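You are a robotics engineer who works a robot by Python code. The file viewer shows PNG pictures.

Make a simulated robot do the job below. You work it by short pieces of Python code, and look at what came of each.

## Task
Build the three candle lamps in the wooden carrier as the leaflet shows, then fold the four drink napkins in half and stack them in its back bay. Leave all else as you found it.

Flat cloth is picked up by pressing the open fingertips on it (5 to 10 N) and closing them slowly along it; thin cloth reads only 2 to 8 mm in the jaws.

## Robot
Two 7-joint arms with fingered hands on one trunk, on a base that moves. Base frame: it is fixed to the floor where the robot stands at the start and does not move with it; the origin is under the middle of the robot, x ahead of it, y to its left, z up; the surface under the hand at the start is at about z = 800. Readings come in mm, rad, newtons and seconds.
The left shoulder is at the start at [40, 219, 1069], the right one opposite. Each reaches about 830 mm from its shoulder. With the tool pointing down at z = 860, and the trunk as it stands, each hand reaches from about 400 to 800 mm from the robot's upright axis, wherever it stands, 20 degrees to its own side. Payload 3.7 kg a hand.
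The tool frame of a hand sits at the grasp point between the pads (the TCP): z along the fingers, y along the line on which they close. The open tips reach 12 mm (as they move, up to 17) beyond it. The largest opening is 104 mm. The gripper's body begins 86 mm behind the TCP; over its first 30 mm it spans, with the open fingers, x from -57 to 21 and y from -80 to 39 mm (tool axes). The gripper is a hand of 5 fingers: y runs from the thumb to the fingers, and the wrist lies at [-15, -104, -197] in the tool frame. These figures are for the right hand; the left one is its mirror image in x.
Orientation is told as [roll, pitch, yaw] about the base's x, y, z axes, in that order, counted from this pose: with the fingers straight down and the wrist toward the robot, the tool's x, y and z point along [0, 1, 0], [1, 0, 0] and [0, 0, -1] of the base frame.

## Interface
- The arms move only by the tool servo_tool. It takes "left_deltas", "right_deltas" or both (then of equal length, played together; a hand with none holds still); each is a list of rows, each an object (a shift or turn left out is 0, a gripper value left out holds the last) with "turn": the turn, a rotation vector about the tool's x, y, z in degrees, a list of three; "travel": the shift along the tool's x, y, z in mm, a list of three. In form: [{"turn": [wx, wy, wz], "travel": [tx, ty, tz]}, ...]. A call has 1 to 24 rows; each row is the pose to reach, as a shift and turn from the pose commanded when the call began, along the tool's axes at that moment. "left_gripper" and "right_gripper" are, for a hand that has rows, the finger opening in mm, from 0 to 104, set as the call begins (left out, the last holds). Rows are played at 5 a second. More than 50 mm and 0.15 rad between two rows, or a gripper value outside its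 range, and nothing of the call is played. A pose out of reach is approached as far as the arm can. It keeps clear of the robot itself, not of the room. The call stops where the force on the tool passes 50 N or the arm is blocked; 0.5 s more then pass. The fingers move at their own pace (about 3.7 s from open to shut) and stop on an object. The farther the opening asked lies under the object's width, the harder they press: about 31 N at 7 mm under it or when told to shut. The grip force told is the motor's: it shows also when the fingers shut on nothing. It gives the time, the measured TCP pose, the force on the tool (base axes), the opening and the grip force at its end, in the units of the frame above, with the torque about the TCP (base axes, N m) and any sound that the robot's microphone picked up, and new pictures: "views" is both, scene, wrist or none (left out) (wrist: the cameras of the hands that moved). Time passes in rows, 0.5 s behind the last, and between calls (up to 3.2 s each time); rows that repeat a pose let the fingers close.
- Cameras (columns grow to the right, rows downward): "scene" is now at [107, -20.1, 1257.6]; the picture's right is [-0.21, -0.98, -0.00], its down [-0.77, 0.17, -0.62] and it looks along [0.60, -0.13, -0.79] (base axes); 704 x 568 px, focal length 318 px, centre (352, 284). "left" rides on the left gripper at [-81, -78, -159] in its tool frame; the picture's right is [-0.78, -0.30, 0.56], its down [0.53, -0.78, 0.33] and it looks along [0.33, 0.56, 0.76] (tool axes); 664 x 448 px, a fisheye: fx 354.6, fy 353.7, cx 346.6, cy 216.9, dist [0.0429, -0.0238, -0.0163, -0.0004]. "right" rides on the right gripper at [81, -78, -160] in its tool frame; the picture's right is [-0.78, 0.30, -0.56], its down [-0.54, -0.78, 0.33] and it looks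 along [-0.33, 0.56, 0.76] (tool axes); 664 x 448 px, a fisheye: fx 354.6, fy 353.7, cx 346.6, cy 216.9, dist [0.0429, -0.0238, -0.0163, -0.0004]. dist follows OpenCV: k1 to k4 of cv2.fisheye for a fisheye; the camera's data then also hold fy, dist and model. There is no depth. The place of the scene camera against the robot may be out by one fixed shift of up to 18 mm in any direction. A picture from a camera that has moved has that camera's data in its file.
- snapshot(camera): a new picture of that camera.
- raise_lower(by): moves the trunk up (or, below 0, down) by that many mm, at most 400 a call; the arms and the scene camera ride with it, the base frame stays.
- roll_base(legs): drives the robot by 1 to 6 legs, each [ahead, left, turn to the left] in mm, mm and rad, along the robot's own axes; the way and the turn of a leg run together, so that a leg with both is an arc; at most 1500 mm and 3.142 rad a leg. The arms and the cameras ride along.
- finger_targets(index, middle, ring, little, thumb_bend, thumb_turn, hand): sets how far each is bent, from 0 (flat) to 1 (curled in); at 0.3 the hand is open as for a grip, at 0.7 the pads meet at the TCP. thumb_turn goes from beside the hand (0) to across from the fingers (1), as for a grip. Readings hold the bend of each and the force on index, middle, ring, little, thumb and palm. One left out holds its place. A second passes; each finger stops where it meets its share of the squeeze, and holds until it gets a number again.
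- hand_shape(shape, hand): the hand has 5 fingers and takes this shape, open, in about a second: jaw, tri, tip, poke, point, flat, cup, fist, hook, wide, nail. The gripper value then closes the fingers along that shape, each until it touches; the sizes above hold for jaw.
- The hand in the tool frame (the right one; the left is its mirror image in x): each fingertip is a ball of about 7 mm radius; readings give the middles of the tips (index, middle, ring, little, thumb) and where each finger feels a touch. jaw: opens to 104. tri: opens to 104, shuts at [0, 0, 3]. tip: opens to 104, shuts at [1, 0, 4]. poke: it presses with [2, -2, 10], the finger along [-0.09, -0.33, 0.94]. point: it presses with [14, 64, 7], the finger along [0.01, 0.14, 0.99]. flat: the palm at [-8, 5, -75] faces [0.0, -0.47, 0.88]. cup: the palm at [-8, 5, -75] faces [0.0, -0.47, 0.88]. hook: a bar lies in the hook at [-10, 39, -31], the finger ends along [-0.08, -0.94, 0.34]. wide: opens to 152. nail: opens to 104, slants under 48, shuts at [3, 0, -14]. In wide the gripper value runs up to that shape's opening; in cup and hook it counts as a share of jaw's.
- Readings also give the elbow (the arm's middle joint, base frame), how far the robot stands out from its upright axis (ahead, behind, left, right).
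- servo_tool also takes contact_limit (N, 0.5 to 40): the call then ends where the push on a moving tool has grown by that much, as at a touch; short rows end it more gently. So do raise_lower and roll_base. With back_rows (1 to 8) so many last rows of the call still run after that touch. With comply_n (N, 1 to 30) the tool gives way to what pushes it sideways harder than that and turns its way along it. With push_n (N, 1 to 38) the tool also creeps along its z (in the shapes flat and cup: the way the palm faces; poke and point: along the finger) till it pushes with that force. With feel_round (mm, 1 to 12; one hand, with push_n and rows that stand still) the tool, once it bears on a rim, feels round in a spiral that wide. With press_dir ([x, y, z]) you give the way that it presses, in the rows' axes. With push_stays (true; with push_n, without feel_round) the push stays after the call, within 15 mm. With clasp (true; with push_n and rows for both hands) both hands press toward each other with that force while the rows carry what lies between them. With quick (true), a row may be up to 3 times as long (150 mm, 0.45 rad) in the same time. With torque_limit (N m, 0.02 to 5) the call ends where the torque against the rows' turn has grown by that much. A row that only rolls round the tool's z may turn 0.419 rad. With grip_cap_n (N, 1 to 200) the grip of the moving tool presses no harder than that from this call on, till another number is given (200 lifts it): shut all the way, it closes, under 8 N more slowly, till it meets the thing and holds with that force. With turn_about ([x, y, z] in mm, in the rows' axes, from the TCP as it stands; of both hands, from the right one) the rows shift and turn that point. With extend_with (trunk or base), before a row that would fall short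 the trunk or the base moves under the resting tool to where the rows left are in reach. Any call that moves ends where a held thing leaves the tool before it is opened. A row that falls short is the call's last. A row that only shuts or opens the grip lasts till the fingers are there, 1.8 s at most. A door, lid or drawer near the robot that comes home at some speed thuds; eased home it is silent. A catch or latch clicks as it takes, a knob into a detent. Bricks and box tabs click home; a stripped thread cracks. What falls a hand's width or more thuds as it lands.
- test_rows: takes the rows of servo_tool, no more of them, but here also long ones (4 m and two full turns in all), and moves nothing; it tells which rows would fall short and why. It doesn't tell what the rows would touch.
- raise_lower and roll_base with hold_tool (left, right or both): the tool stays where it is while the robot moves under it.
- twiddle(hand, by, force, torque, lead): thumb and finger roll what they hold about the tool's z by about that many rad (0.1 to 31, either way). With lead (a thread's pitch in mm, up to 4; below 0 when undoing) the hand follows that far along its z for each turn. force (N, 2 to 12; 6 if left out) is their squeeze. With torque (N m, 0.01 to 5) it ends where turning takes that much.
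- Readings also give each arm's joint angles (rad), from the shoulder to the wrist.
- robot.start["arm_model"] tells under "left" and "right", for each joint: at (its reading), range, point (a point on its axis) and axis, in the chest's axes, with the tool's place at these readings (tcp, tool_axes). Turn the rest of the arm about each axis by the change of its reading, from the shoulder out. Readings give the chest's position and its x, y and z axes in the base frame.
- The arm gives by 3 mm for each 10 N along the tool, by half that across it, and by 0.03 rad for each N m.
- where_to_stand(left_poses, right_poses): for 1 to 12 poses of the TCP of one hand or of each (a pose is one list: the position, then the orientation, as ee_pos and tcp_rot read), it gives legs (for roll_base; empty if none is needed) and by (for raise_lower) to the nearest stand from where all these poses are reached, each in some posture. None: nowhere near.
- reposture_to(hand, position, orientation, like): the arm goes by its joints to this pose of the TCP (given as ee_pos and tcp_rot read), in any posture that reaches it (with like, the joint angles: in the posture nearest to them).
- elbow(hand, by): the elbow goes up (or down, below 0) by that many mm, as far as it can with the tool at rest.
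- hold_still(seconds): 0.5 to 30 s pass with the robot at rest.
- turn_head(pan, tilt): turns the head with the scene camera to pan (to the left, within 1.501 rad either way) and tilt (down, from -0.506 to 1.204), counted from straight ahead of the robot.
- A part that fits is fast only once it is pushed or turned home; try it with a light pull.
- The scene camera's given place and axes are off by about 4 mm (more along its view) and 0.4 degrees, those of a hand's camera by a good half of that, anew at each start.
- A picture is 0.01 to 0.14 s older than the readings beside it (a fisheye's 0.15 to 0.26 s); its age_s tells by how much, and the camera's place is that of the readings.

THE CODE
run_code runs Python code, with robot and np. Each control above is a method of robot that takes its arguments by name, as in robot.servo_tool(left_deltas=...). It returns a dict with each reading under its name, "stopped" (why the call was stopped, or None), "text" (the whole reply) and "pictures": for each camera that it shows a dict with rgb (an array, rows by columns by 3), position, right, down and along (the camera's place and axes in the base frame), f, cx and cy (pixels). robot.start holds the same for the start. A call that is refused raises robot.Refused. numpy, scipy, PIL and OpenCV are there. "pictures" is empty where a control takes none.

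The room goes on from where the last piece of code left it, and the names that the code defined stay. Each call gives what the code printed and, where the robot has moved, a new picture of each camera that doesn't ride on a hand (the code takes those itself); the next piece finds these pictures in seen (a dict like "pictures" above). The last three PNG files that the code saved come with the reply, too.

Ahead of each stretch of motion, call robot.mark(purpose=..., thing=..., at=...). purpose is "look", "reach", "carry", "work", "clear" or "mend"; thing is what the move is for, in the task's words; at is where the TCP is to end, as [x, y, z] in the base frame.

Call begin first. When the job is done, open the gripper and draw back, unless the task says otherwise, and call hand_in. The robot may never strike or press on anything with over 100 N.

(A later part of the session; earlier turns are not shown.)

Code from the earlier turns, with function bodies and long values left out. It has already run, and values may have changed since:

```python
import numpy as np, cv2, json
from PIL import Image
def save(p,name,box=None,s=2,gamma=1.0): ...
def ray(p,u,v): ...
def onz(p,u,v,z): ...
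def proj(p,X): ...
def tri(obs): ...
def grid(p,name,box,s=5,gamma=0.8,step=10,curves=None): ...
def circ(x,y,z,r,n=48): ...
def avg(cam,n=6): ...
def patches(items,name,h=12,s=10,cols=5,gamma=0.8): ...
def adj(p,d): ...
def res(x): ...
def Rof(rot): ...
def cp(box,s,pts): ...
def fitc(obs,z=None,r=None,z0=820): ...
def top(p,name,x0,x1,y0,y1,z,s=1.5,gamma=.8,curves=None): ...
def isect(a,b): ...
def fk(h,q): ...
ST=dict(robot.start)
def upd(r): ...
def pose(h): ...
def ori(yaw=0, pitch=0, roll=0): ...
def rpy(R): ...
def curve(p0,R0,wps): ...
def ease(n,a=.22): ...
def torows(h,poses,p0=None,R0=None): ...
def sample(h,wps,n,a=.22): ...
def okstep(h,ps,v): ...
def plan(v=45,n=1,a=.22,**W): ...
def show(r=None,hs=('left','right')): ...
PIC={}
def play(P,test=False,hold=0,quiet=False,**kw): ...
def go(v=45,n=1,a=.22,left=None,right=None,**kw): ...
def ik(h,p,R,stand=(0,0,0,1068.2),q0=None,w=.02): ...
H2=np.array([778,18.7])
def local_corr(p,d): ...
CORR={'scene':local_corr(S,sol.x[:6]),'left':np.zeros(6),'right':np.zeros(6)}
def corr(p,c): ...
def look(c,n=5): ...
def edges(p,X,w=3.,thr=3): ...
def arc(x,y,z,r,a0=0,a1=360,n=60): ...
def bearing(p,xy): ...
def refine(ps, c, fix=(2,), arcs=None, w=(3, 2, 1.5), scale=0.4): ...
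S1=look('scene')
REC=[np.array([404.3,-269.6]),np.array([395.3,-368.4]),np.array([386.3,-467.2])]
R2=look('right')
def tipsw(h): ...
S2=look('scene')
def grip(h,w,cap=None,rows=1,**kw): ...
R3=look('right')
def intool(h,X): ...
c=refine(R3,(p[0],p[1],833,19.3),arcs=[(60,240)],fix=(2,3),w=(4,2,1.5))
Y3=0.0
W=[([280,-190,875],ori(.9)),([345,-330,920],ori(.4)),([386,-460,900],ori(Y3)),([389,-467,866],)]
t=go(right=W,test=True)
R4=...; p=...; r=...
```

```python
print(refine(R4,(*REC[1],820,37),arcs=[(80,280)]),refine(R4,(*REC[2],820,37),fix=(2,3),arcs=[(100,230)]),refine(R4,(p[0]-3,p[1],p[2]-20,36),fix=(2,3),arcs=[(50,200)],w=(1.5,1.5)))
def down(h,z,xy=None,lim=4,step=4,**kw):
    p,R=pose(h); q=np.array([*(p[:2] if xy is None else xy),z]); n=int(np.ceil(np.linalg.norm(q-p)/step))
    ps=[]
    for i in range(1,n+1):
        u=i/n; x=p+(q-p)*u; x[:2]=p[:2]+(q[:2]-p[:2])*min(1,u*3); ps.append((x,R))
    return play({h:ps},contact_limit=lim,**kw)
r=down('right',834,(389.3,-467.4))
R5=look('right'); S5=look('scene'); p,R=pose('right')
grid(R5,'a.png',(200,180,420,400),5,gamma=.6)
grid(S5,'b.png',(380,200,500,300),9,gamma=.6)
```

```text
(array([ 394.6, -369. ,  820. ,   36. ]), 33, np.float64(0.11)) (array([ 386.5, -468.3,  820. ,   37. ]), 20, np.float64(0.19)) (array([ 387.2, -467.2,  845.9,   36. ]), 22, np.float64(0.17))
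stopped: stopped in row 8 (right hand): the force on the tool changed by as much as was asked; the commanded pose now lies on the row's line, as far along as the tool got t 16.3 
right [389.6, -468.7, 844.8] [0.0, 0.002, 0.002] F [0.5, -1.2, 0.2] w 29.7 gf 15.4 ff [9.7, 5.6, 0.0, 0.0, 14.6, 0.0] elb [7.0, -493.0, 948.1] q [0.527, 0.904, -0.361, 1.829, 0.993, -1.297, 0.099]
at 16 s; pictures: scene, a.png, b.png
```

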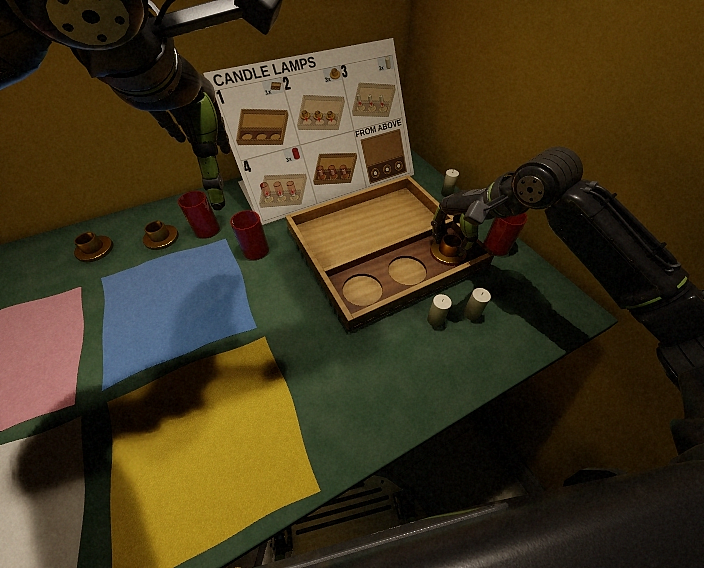

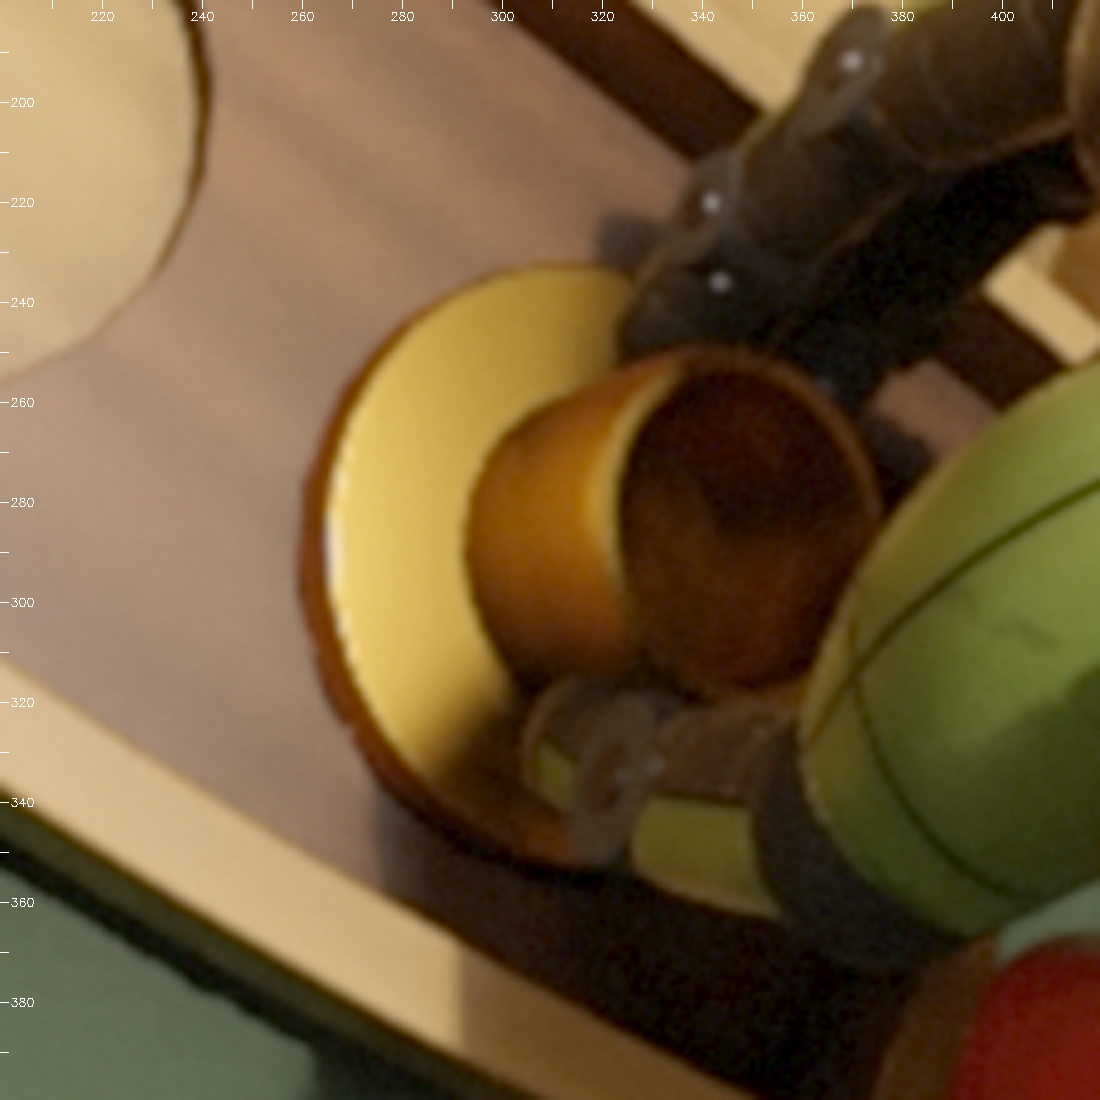

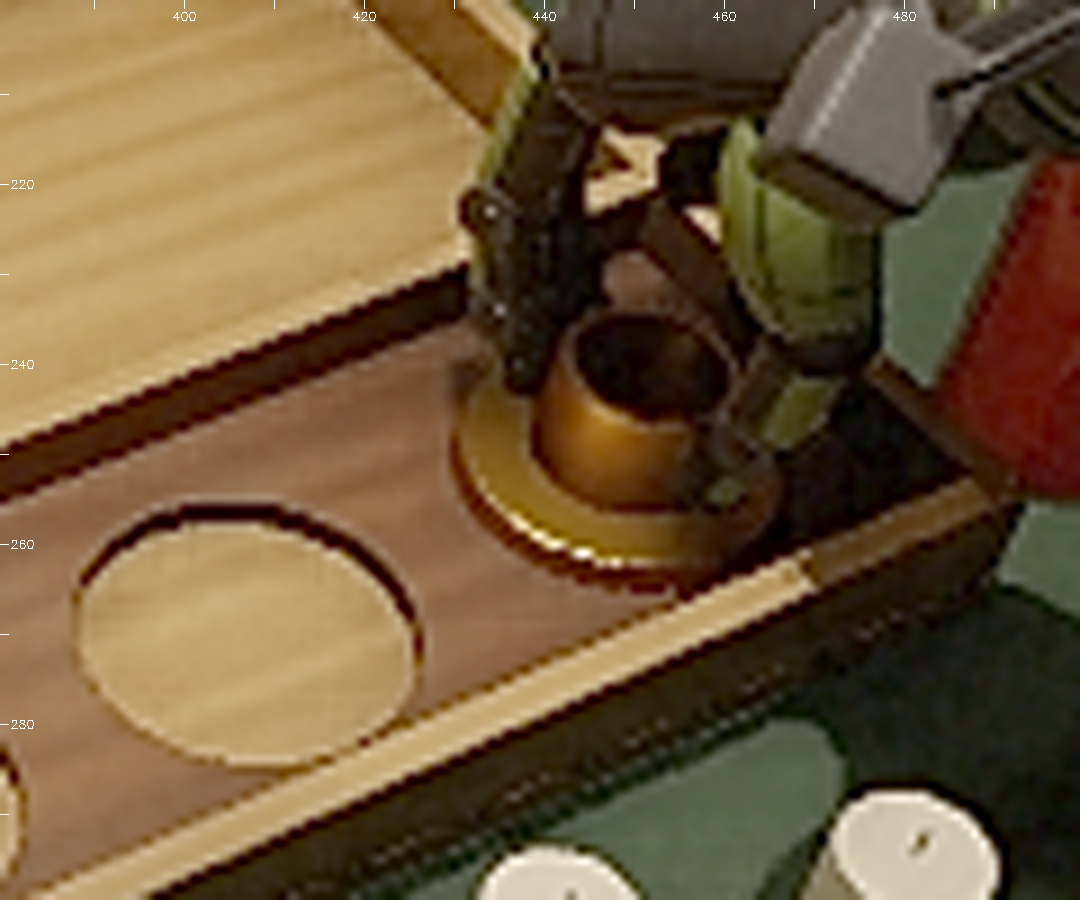

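```python
print(ST['right_wrist_torque'],ST['right_fingertips'])
for pp in (R4,R5):
    print([refine(pp,(*REC[i],820,37),arcs=[(80,280)],fix=(2,3)) for i in(0,1)])
print(refine(R5,(p[0]-2,p[1],p[2]-20,36),fix=(2,3),arcs=[(50,200)],w=(2,1.5)),refine(R5,(p[0]-2,p[1],p[2]-26,36),fix=(2,3),arcs=[(120,230)],w=(1.5,1.5)),refine(R5,(p[0]-2,p[1],p[2]+5.5,16.7),fix=(2,3),arcs=[(-20,200)],w=(2,1.5)))
def tv(p,x,y,z,h=55,s=8,gamma=.6,curves=None): return top(p,None,x-h,x+h,y-h,y+h,z,s,gamma,curves)
cv=[circ(386.5,-468.3,820,37)]
Image.fromarray(np.vstack([np.hstack([tv(R4,386,-468,820,s=5.5,curves=cv),tv(R5,386,-468,820,s=5.5,curves=cv)]),np.hstack([tv(R4,395,-369,820,s=5.5,curves=[circ(395.3,-369.3,820,37)]),tv(R5,395,-369,820,s=5.5,curves=[circ(395.3,-369.3,820,37)])])])).save('a.png')
```

```text
[-0.05, 0.01, -0.05] [[9.8, 18.2, 4.7], [-8.5, 18.0, 4.3], [-25.5, -3.7, -66.2], [-36.9, -5.1, -69.9], [-0.2, -29.0, 3.0]]
[(array([ 404.8, -269.4,  820. ,   37. ]), 29, np.float64(0.13)), (array([ 395.9, -368.7,  820. ,   37. ]), 30, np.float64(0.17))]
[(array([ 404.5, -269.9,  820. ,   37. ]), 29, np.float64(0.16)), (array([ 395.6, -369.2,  820. ,   37. ]), 29, np.float64(0.11))]
(array([ 387.5, -468.7,  824.8,   36. ]), 21, np.float64(0.12)) (array([ 386.5, -468.3,  818.8,   36. ]), 11, np.float64(0.2)) (array([ 388.1, -470.1,  850.3,   16.7]), 26, np.float64(0.19))
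at 16 s; pictures: a.png
```

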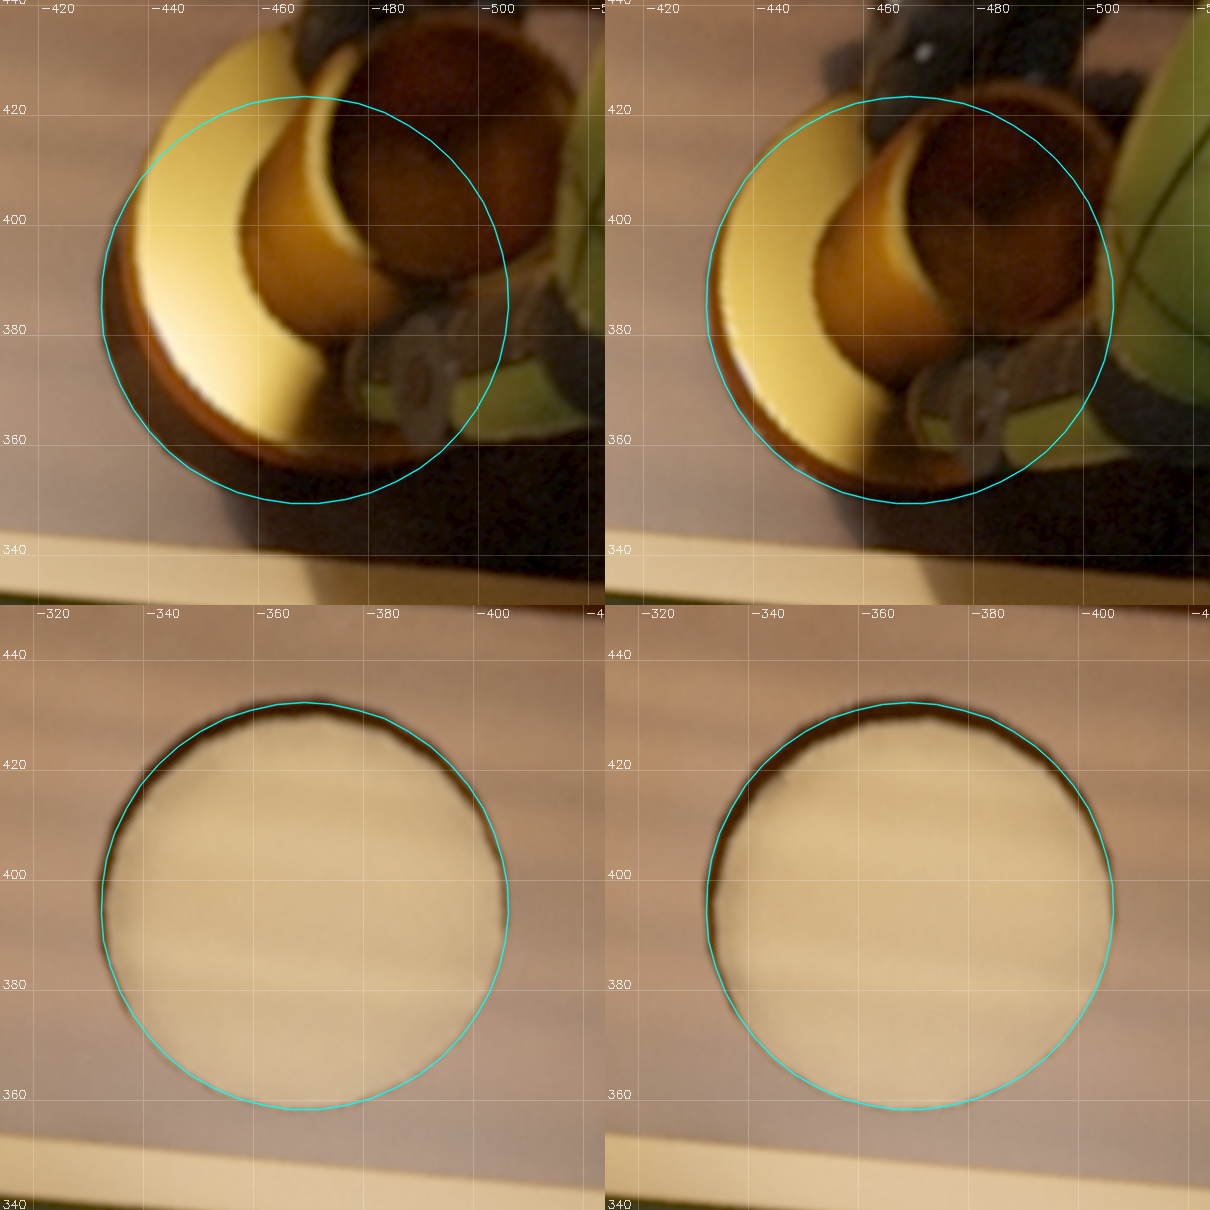

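```python
robot.mark(purpose='work',thing='candle holder',at=[388,-468,839])
def press(h,dxy,N=4,n=8,m=3,**kw):
    p,R=pose(h); ps=[(p+np.r_[np.array(dxy)*min(1,(i+1)/m),0],R) for i in range(n)]
    return play({h:ps},push_n=N,**kw)
r=press('right',(-2,.8),4)
print(ST['right_wrist_torque'],ST['right_fingertips'])
R5=look('right'); S5=look('scene'); p,R=pose('right')
grid(R5,'a.png',(200,180,420,400),4,gamma=.6)
grid(S5,'b.png',(380,200,500,300),8,gamma=.6)
```

```text
stopped: None t 18.1 
right [388.2, -468.5, 843.5] [-0.002, 0.0, 0.0] F [0.7, -3.9, 2.1] w 29.0 gf 14.7 ff [9.1, 6.3, 0.0, 0.0, 14.8, 0.1] elb [4.9, -493.1, 946.9] q [0.518, 0.908, -0.36, 1.836, 0.988, -1.292, 0.103]
[0.04, 0.01, 0.0] [[9.8, 18.2, 4.7], [-8.5, 18.0, 4.3], [-25.5, -3.7, -66.2], [-36.9, -5.1, -69.9], [-0.8, -29.4, 3.5]]
at 18 s; pictures: scene, a.png, b.png
```

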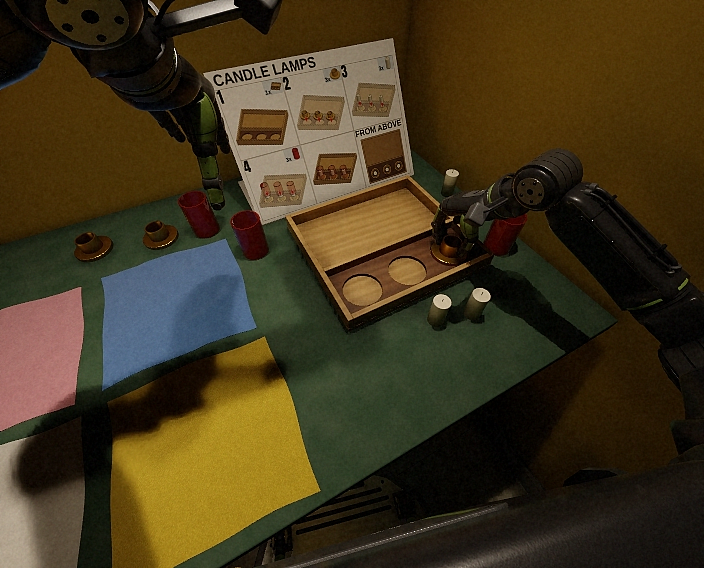

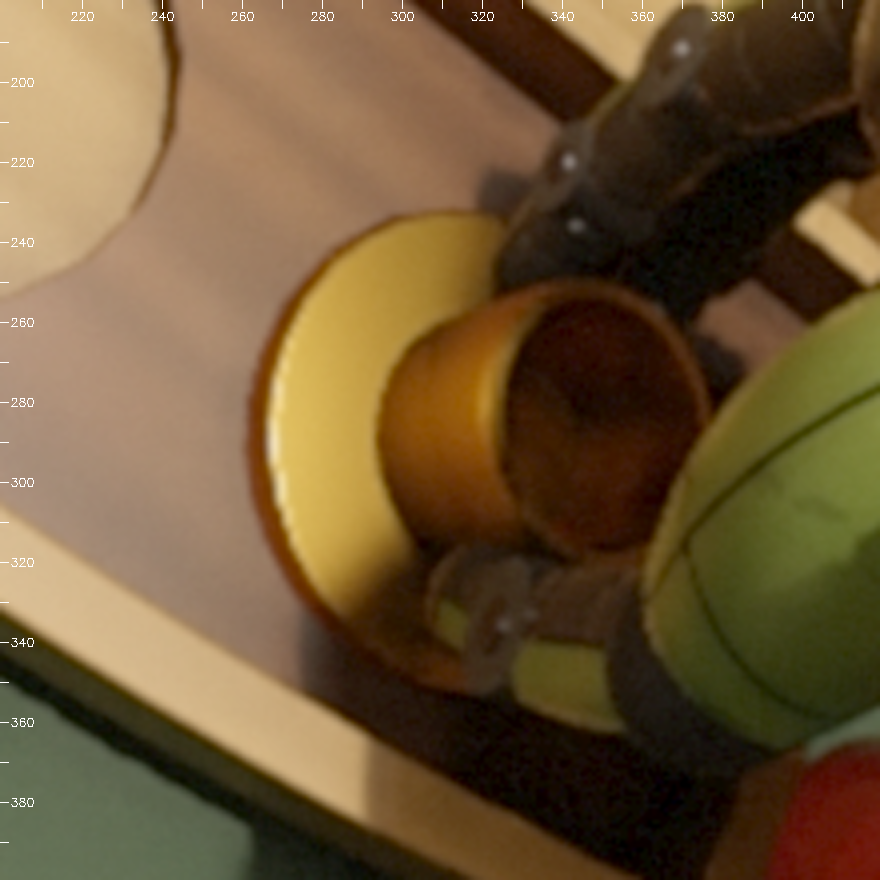

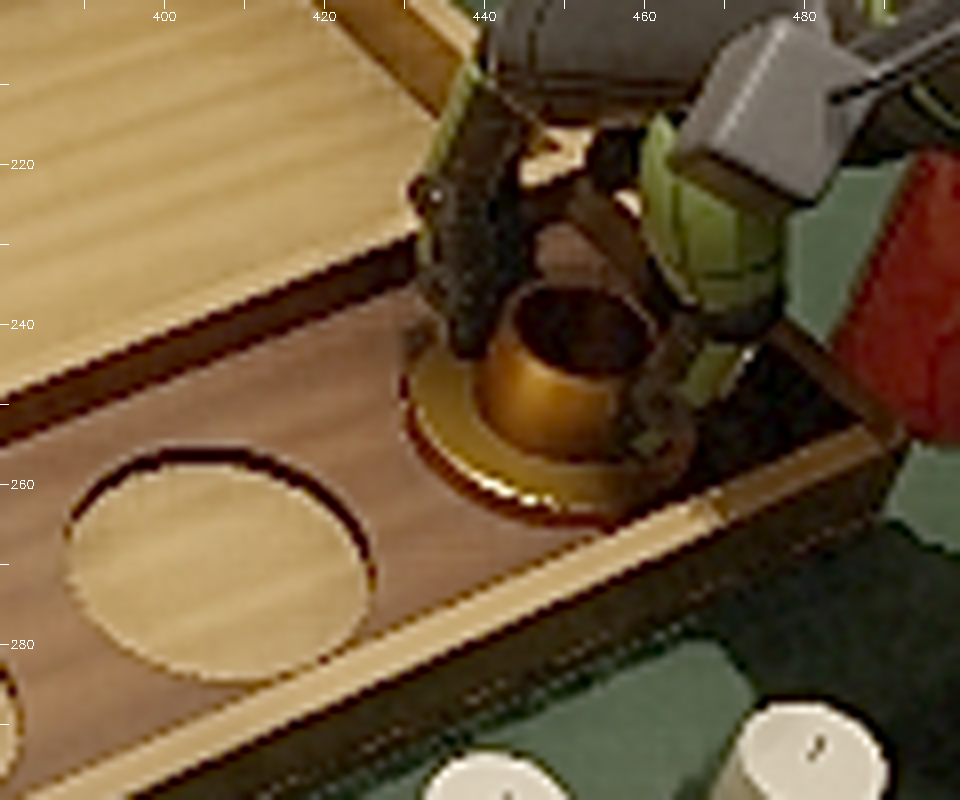

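```python
r=press('right',(.3,-2.5),4,n=7)
print(ST['right_wrist_torque'],ST['right_fingertips'])
R5=look('right'); S5=look('scene'); p,R=pose('right')
grid(R5,'a.png',(200,180,420,400),4,gamma=.6)
grid(S5,'b.png',(380,200,500,300),8,gamma=.6)
```

```text
stopped: None t 19.9 
right [388.0, -469.1, 841.1] [0.002, 0.0, 0.004] F [0.7, 0.0, -1.5] w 29.0 gf 14.8 ff [9.4, 5.3, 0.0, 0.0, 14.1, 0.0] elb [4.2, -492.9, 946.9] q [0.513, 0.909, -0.358, 1.829, 0.995, -1.283, 0.094]
[-0.03, -0.02, 0.0] [[8.9, 19.1, 3.6], [-8.5, 18.0, 4.3], [-25.5, -3.7, -66.2], [-36.9, -5.1, -69.9], [2.7, -29.1, 3.0]]
at 20 s; pictures: scene, a.png, b.png
```

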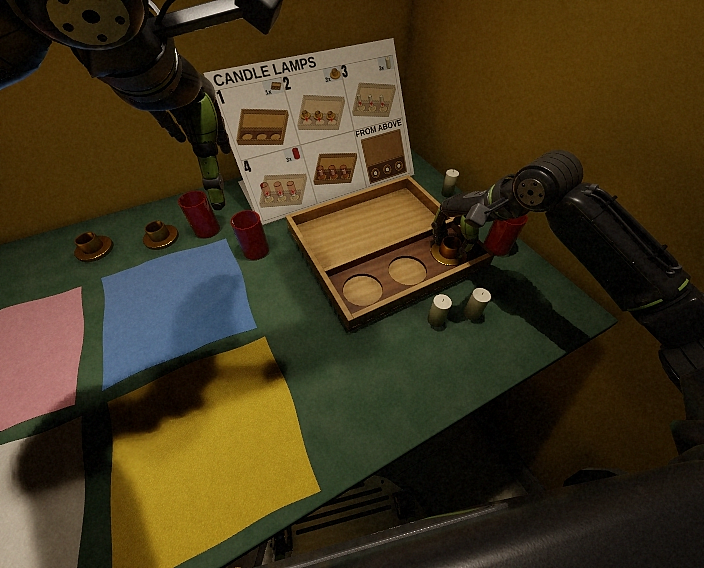

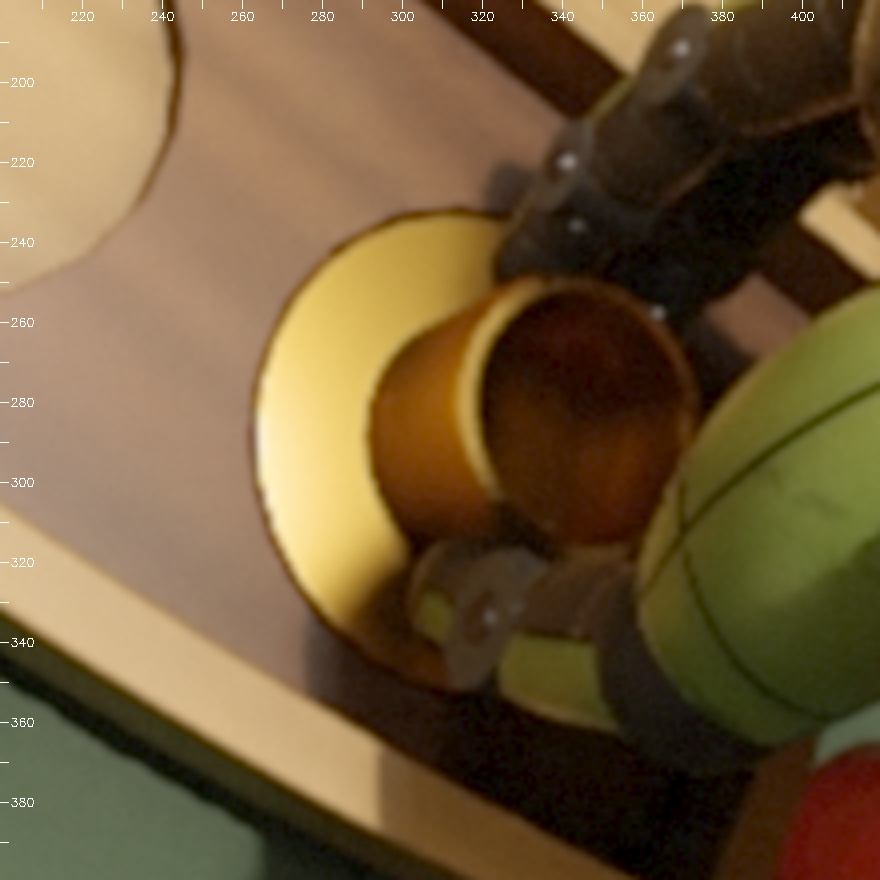

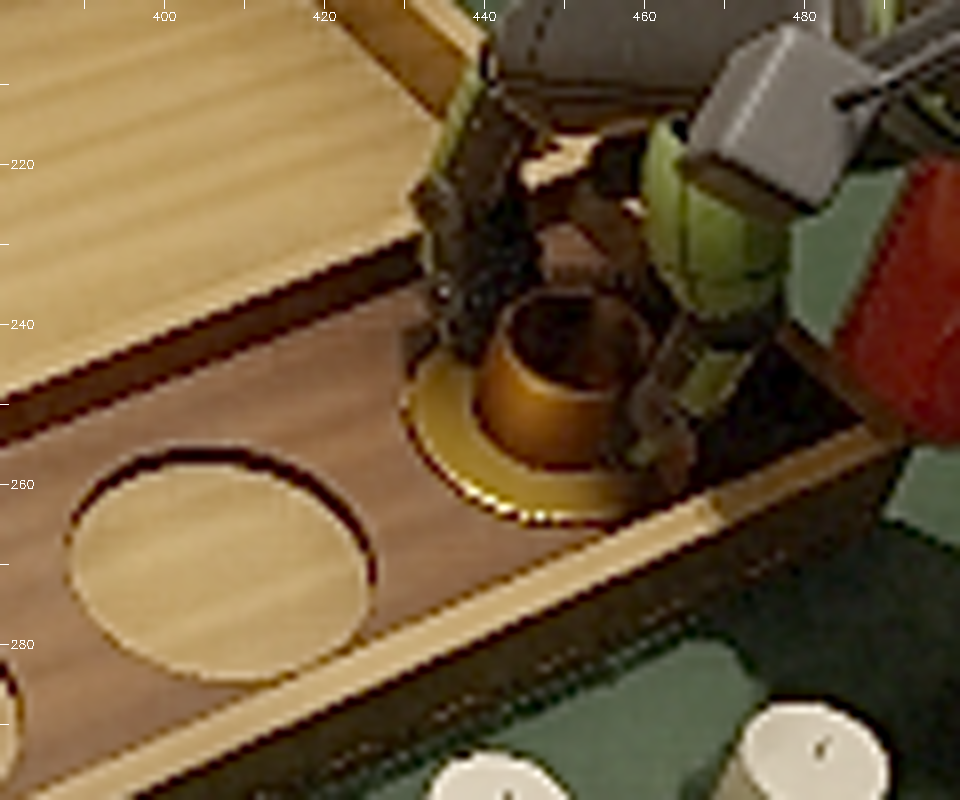

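```python
r=press('right',(0,0),4,n=5)
print(ST['right_wrist_torque'],ST['right_fingertips'])
R5=look('right'); S5=look('scene'); p,R=pose('right')
grid(R5,'a.png',(200,180,420,400),4,gamma=.6)
grid(S5,'b.png',(380,200,500,300),8,gamma=.6)
```

```text
stopped: None t 21.1 
right [388.1, -469.4, 840.3] [0.002, -0.002, 0.002] F [0.1, 1.5, 2.4] w 29.3 gf 15.4 ff [9.4, 5.5, 0.1, 0.1, 14.5, 0.1] elb [4.2, -492.9, 946.9] q [0.511, 0.908, -0.358, 1.826, 0.993, -1.279, 0.093]
[-0.05, 0.01, -0.05] [[8.9, 19.1, 3.6], [-9.3, 16.8, 4.5], [-25.5, -3.7, -66.2], [-36.9, -5.1, -69.9], [2.7, -29.1, 3.0]]
at 21 s; pictures: scene, a.png, b.png
```

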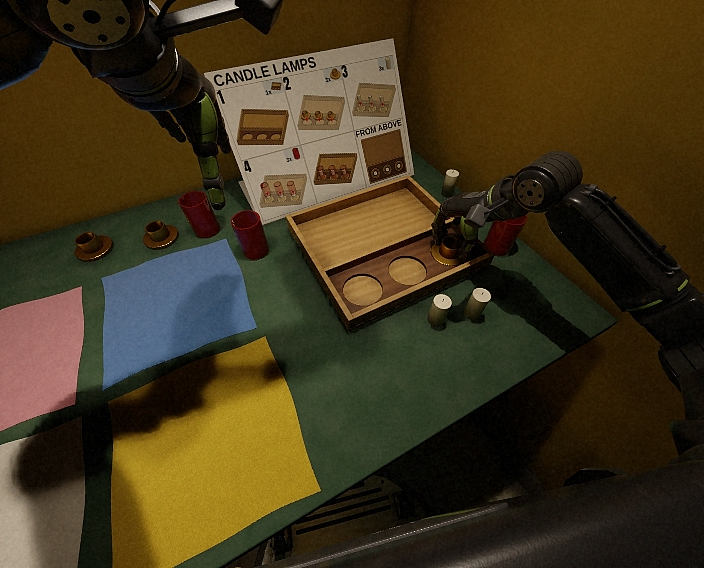

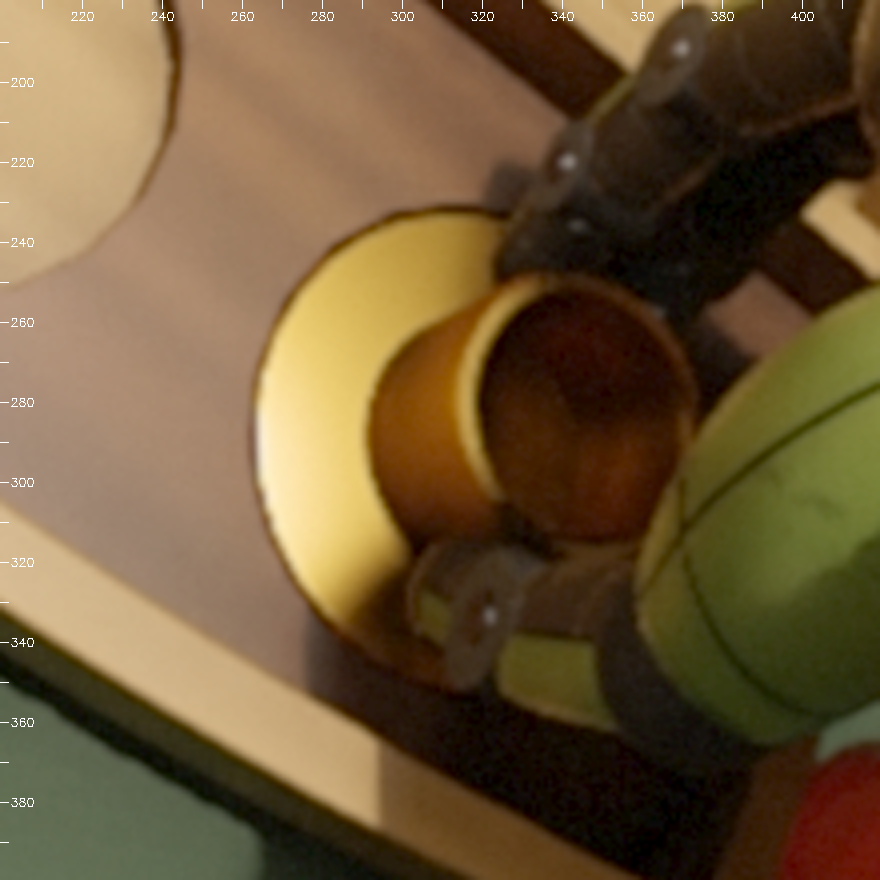

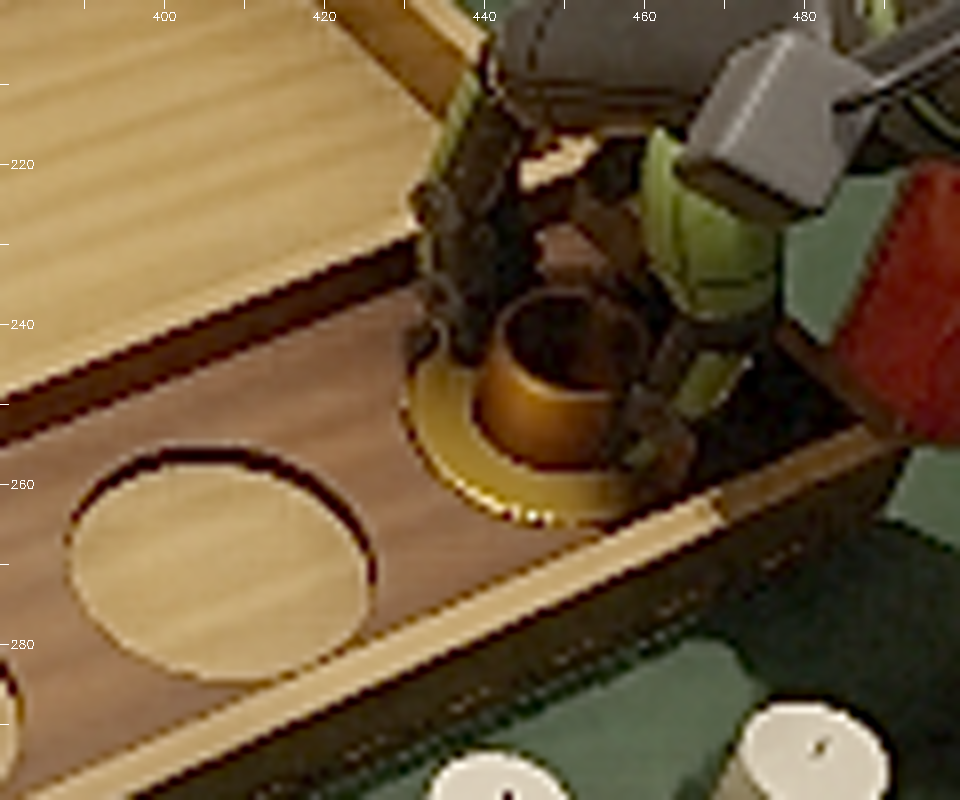

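```python
robot.mark(purpose='clear',thing='candle holder',at=[388,-469,900])
r=grip('right',48)
p,R=pose('right')
r=go(v=25,right=[(p+[0,0,62],)])
robot.mark(purpose='reach',thing='candle holder',at=[778,19,828])
r=upd(robot.hand_shape(shape='tri',hand='left'))
WL=[([680,-10,990],ori(-.3)),([*H2,878],ori(-.25))]; WR=[([340,-495,950],ori(-.1)),([275,-520,965],ori(-.2))]
t=go(left=WL,right=WR,test=True)
if 'fall short' not in t['text']:
    r=go(left=WL,right=WR,left_gripper=58)
    L2=look('left'); S6=look('scene')
    print(refine(L2,(*H2,807.5,36),w=(7,3,2),fix=(2,3),arcs=[(40,320)]),refine(L2,(*H2,833,19.3),w=(7,3,2),fix=(2,3)))
    grid(L2,'a.png',(200,100,600,448),3,gamma=.6,curves=[circ(*H2,807.5,36),circ(*H2,833,19.3)]+[t[None] for t in tipsw('left')])
```

```text
stopped: None t 22.8 
right [388.1, -469.7, 840.0] [0.002, 0.0, 0.002] F [0.1, 0.2, 0.0] w 47.7 gf 0.0 ff [0.0, 0.0, 0.0, 0.0, 0.1, 0.0] elb [4.2, -492.9, 946.9] q [0.511, 0.908, -0.358, 1.826, 0.993, -1.281, 0.093]
stopped: None t 23.9 
right [387.5, -469.3, 900.6] [0.002, 0.0, 0.004] F [0.1, 0.2, -0.2] w 47.7 gf 0.0 ff [0.0, 0.0, 0.1, 0.1, 0.0, 0.0] elb [20.1, -502.9, 966.8] q [0.646, 0.925, -0.342, 1.859, 1.063, -1.424, 0.126]
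11 rows: every row is in reach
left fingertips at the last pose, as now bent (base frame): [[832.0, -3.0, 876.0], [837.0, 14.0, 875.0], [777.0, 45.0, 932.0], [778.0, 58.0, 935.0], [719.0, 34.0, 877.0]]
right fingertips at the last pose, as now bent (base frame): [[307.0, -517.0, 960.0], [303.0, -535.0, 960.0], [263.0, -543.0, 1019.0], [259.0, -554.0, 1025.0], [243.0, -513.0, 961.0]]
stopped: None t 27.5 
left [778.2, 19.1, 878.1] [0.0, 0.003, -0.253] F [-0.1, 0.0, 0.3] w 57.4 gf 0.1 ff [0.0, 0.1, 0.0, 0.0, 0.1, 0.1] elb [444.9, 238.1, 1081.1] q [1.452, 0.569, -1.44, 0.935, 1.129, -0.997, 0.557]
right [274.9, -519.5, 964.6] [-0.002, 0.004, -0.201] F [0.2, -0.1, -0.4] w 47.7 gf 0.0 ff [0.0, 0.0, 0.1, 0.0, 0.0, 0.0] elb [-90.0, -520.0, 1024.2] q [0.183, 1.26, 0.223, 2.065, 1.29, -1.456, 0.274]
(array([773.6,  19.5, 807.5,  36. ]), 43, np.float64(0.21)) (array([773.3,  17.9, 833. ,  19.3]), 42, np.float64(0.36))
at 28 s; pictures: scene, a.png
```

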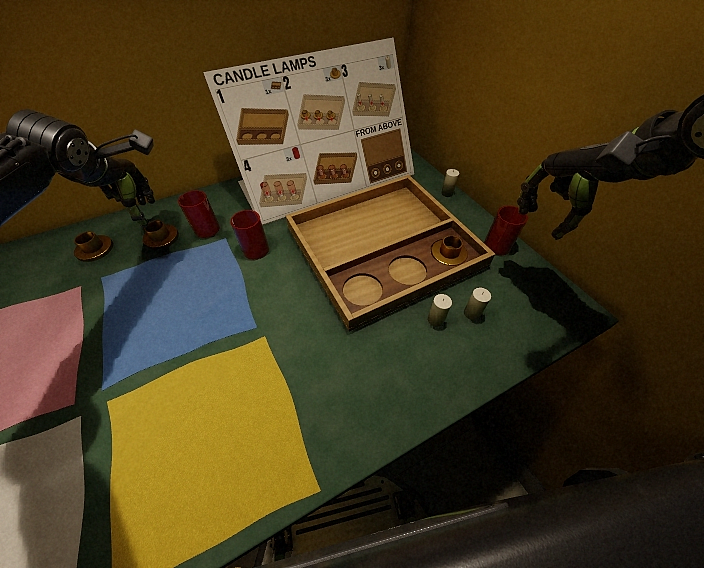

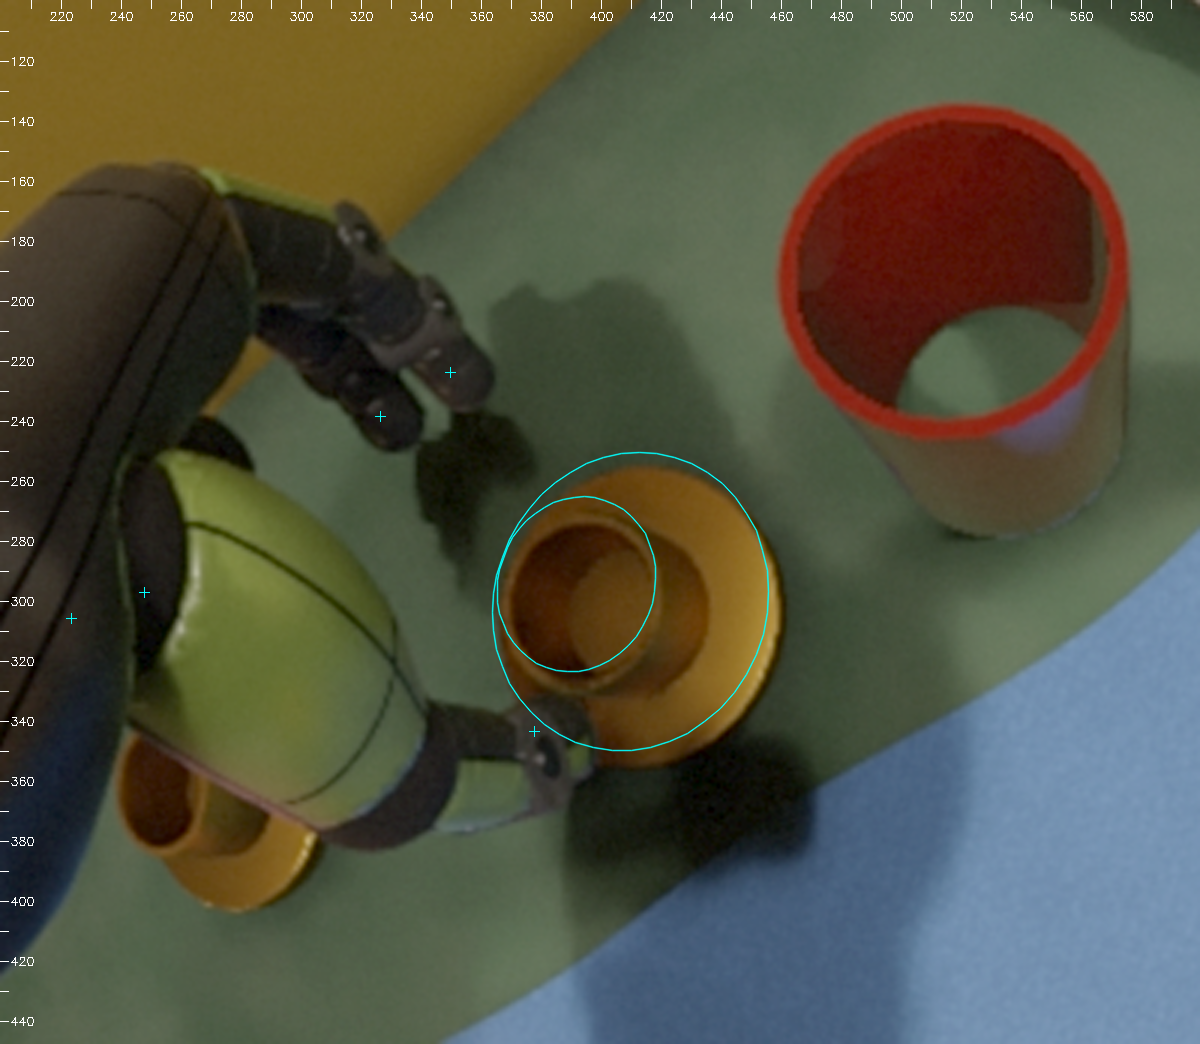

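```python
CORR['left']=np.array([-1.,0,0,.15,-.26,0])
L2=look('left')
a=refine(L2,(774,20,807.5,36),w=(4,2,1.5),fix=(2,3),arcs=[(40,320)]); b=refine(L2,(774,20,833,19.3),w=(4,2,1.5),fix=(2,3)); print(a,b)
print('g1',refine(L2,(745,-75,887,28),w=(14,6,2),fix=(2,)),refine(L2,(745,-75,801,27),w=(6,3,2),fix=(2,),arcs=[(100,260)]))
print('h3',refine(L2,(814,150,807.5,36),w=(5,3,2),fix=(2,3),arcs=[(90,230)]))
grid(L2,'a.png',(200,100,600,448),3,gamma=.6,curves=[circ(*a[0]),circ(*b[0]),circ(745,-75,887,28),circ(745,-75,801,28)]+[t[None] for t in tipsw('left')])
g=a[0][:2]+ori(-.25)[:2,1]*1.5
robot.mark(purpose='reach',thing='candle holder',at=[*g,827])
r=go(v=16,left=[([*g,850],ori(-.25)),([*g,827.5],)])
r=grip('left',0,cap=15); print(ST['left_fingertips'])
L3=look('left'); p,R=pose('left')
a=refine(L3,(*a[0][:2],807.5,36),w=(4,2,1.5),fix=(2,3),arcs=[(170,300)]); print(a,intool('left',a[0]))
grid(L3,'b.png',(240,150,500,400),4,gamma=.6,curves=[circ(*a[0]),circ(*a[0][:2],833,19.3)]+[t[None] for t in tipsw('left')[[0,1,4]]])
```

```text
(array([775.5,  20.8, 807.5,  36. ]), 41, np.float64(0.18)) (array([773.8,  21.4, 833. ,  19.3]), 42, np.float64(0.3))
g1 (array([748.9, -73.5, 887. ,  26.3]), 44, np.float64(0.21)) (array([751.4, -74.1, 801. ,  29.4]), 26, np.float64(0.28))
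h3 (array([816.9, 149.8, 807.5,  36. ]), 14, np.float64(0.03))
stopped: None t 29.7 
left [776.5, 20.7, 828.7] [0.002, 0.0, -0.248] F [0.0, 0.1, 0.1] w 57.4 gf 0.0 ff [0.1, 0.0, 0.0, 0.0, 0.0, 0.0] elb [441.9, 235.1, 1057.0] q [1.365, 0.559, -1.442, 0.913, 1.077, -0.913, 0.588]
stopped: None t 31.8 
left [776.3, 20.7, 828.6] [0.002, 0.0, -0.248] F [-0.9, 0.2, 0.3] w 33.0 gf 10.8 ff [4.9, 2.7, 0.0, 0.1, 8.4, 0.0] elb [442.0, 236.1, 1056.8] q [1.365, 0.559, -1.442, 0.913, 1.079, -0.913, 0.588]
[[-8.3, 19.8, 3.7], [8.2, 20.2, 3.3], [25.5, -6.9, -60.2], [36.4, -6.9, -66.1], [0.3, -26.9, 3.6]]
(array([774.4,  20.9, 807.5,  36. ]), 21, np.float64(0.32)) [-0.3 -1.9 21.1]
at 32 s; pictures: scene, a.png, b.png
```

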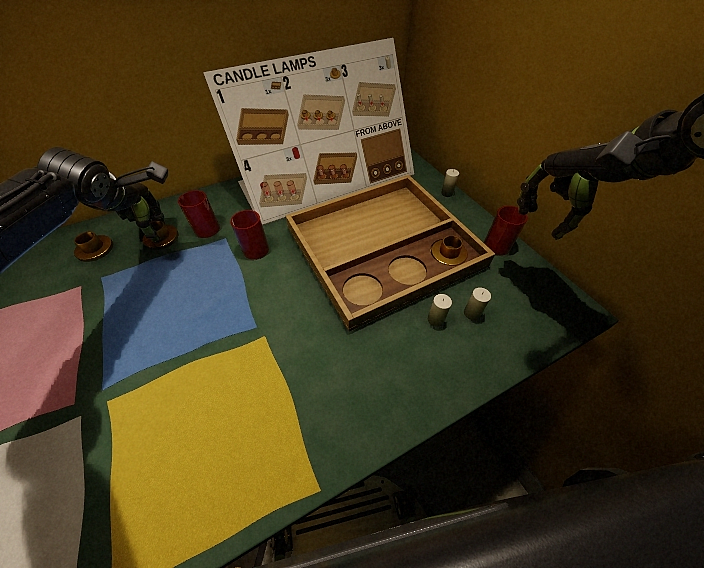

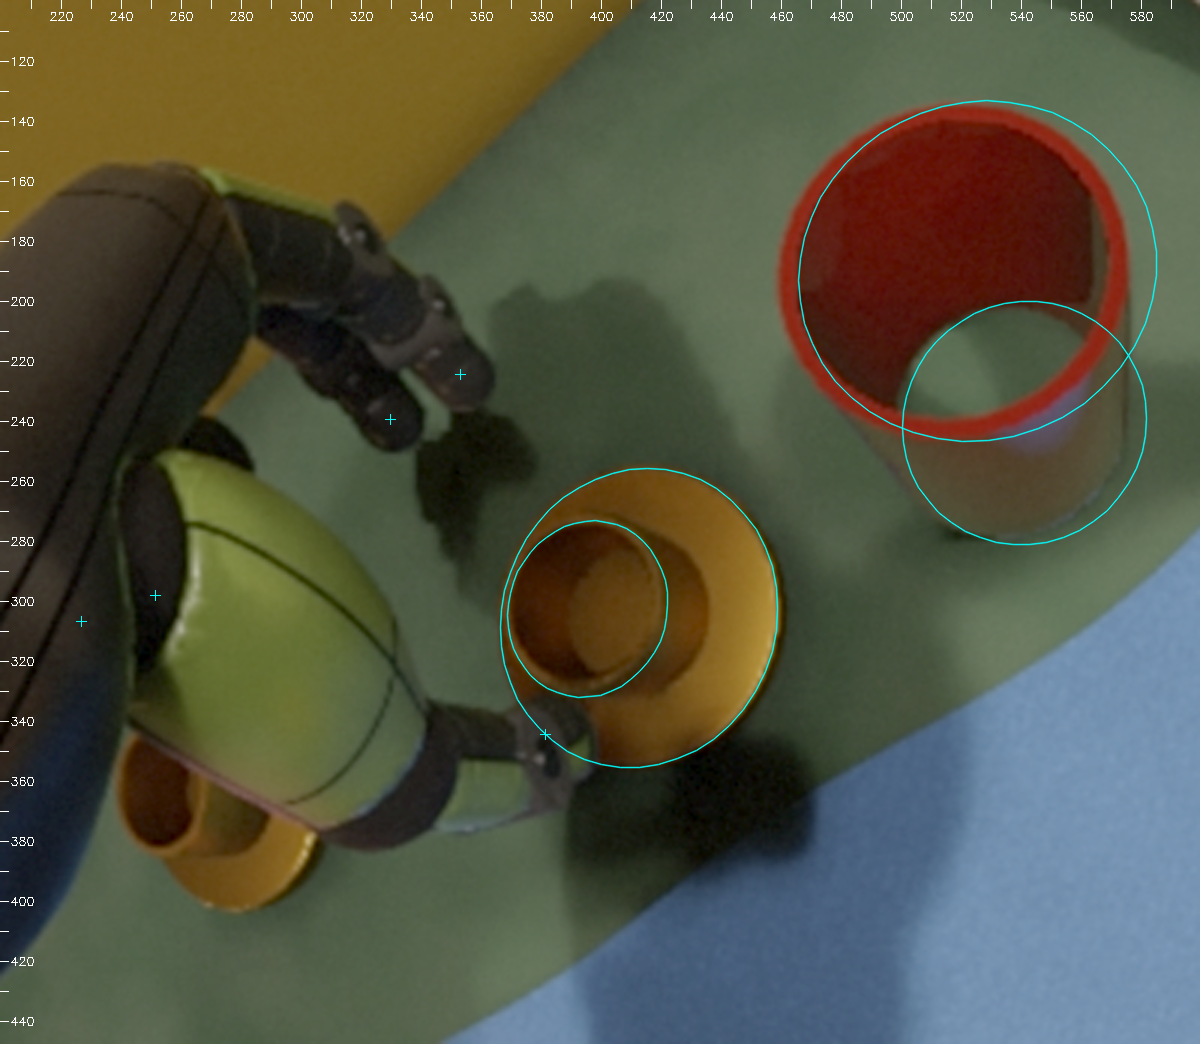

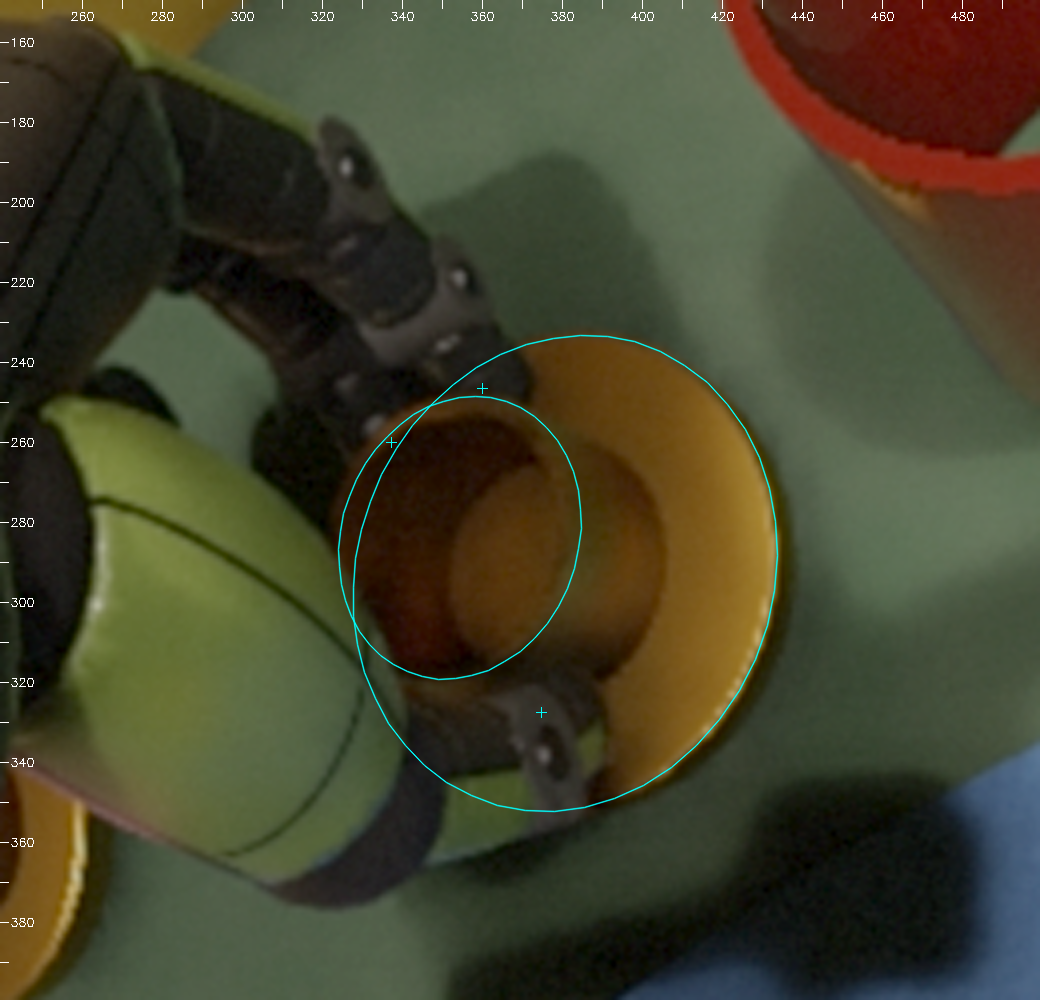

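```python
REC=[np.array([404.6,-269.8]),np.array([395.6,-369.2]),np.array([386.6,-468.6])]
Rr2=ori(-1.0); g=REC[1]-(Rr2@[-.3,-2.3,0])[:2]
robot.mark(purpose='carry',thing='candle holder',at=[*g,841])
W=[([772,22,885],ori(-.25)),([680,0,945],ori(-.4)),([500,-200,950],ori(-.8)),([g[0]+3,g[1]+6,900],Rr2),([*g,858],)]
t=go(left=W,test=True)
if 'fall short' not in t['text']:
    r=go(v=45,left=W)
    L4=look('left'); S7=look('scene'); p,R=pose('left'); hc=p+R@[-.3,-2,21.1]
    cv=[circ(*q,820,37.4) for q in REC]
    print(refine(L4,(*hc,36),fix=(2,3),arcs=[(170,300)],w=(2,1.5)),hc,refine(L4,(*REC[1],820,37.4),fix=(2,3),arcs=[(130,250)],w=(4,2,1.5)))
    grid(L4,'a.png',(240,100,664,448),3,gamma=.6,curves=cv+[circ(*hc,36)])
    grid(S7,'b.png',(330,190,510,330),6,gamma=.6,curves=cv+[circ(*hc,36)])
```

```text
23 rows: every row is in reach
left fingertips at the last pose, as now bent (base frame): [[401.0, -392.0, 854.0], [416.0, -383.0, 855.0], [414.0, -351.0, 918.0], [423.0, -345.0, 924.0], [382.0, -347.0, 855.0]]
stopped: None t 36.9 
left [397.2, -371.0, 858.1] [-0.004, -0.002, -0.997] F [0.0, 0.0, -1.5] w 30.4 gf 14.5 ff [7.1, 6.0, 0.0, 0.0, 13.7, 0.0] elb [397.0, 18.9, 1063.9] q [1.417, -0.152, -1.562, 1.286, 0.92, -1.119, 0.916]
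(array([ 395.9, -368.7,  837. ,   36. ]), 19, np.float64(0.18)) [ 395.81 -369.56  837.  ] (array([ 393.9, -366.7,  820. ,   37.4]), 19, np.float64(0.15))
at 37 s; pictures: scene, a.png, b.png
```

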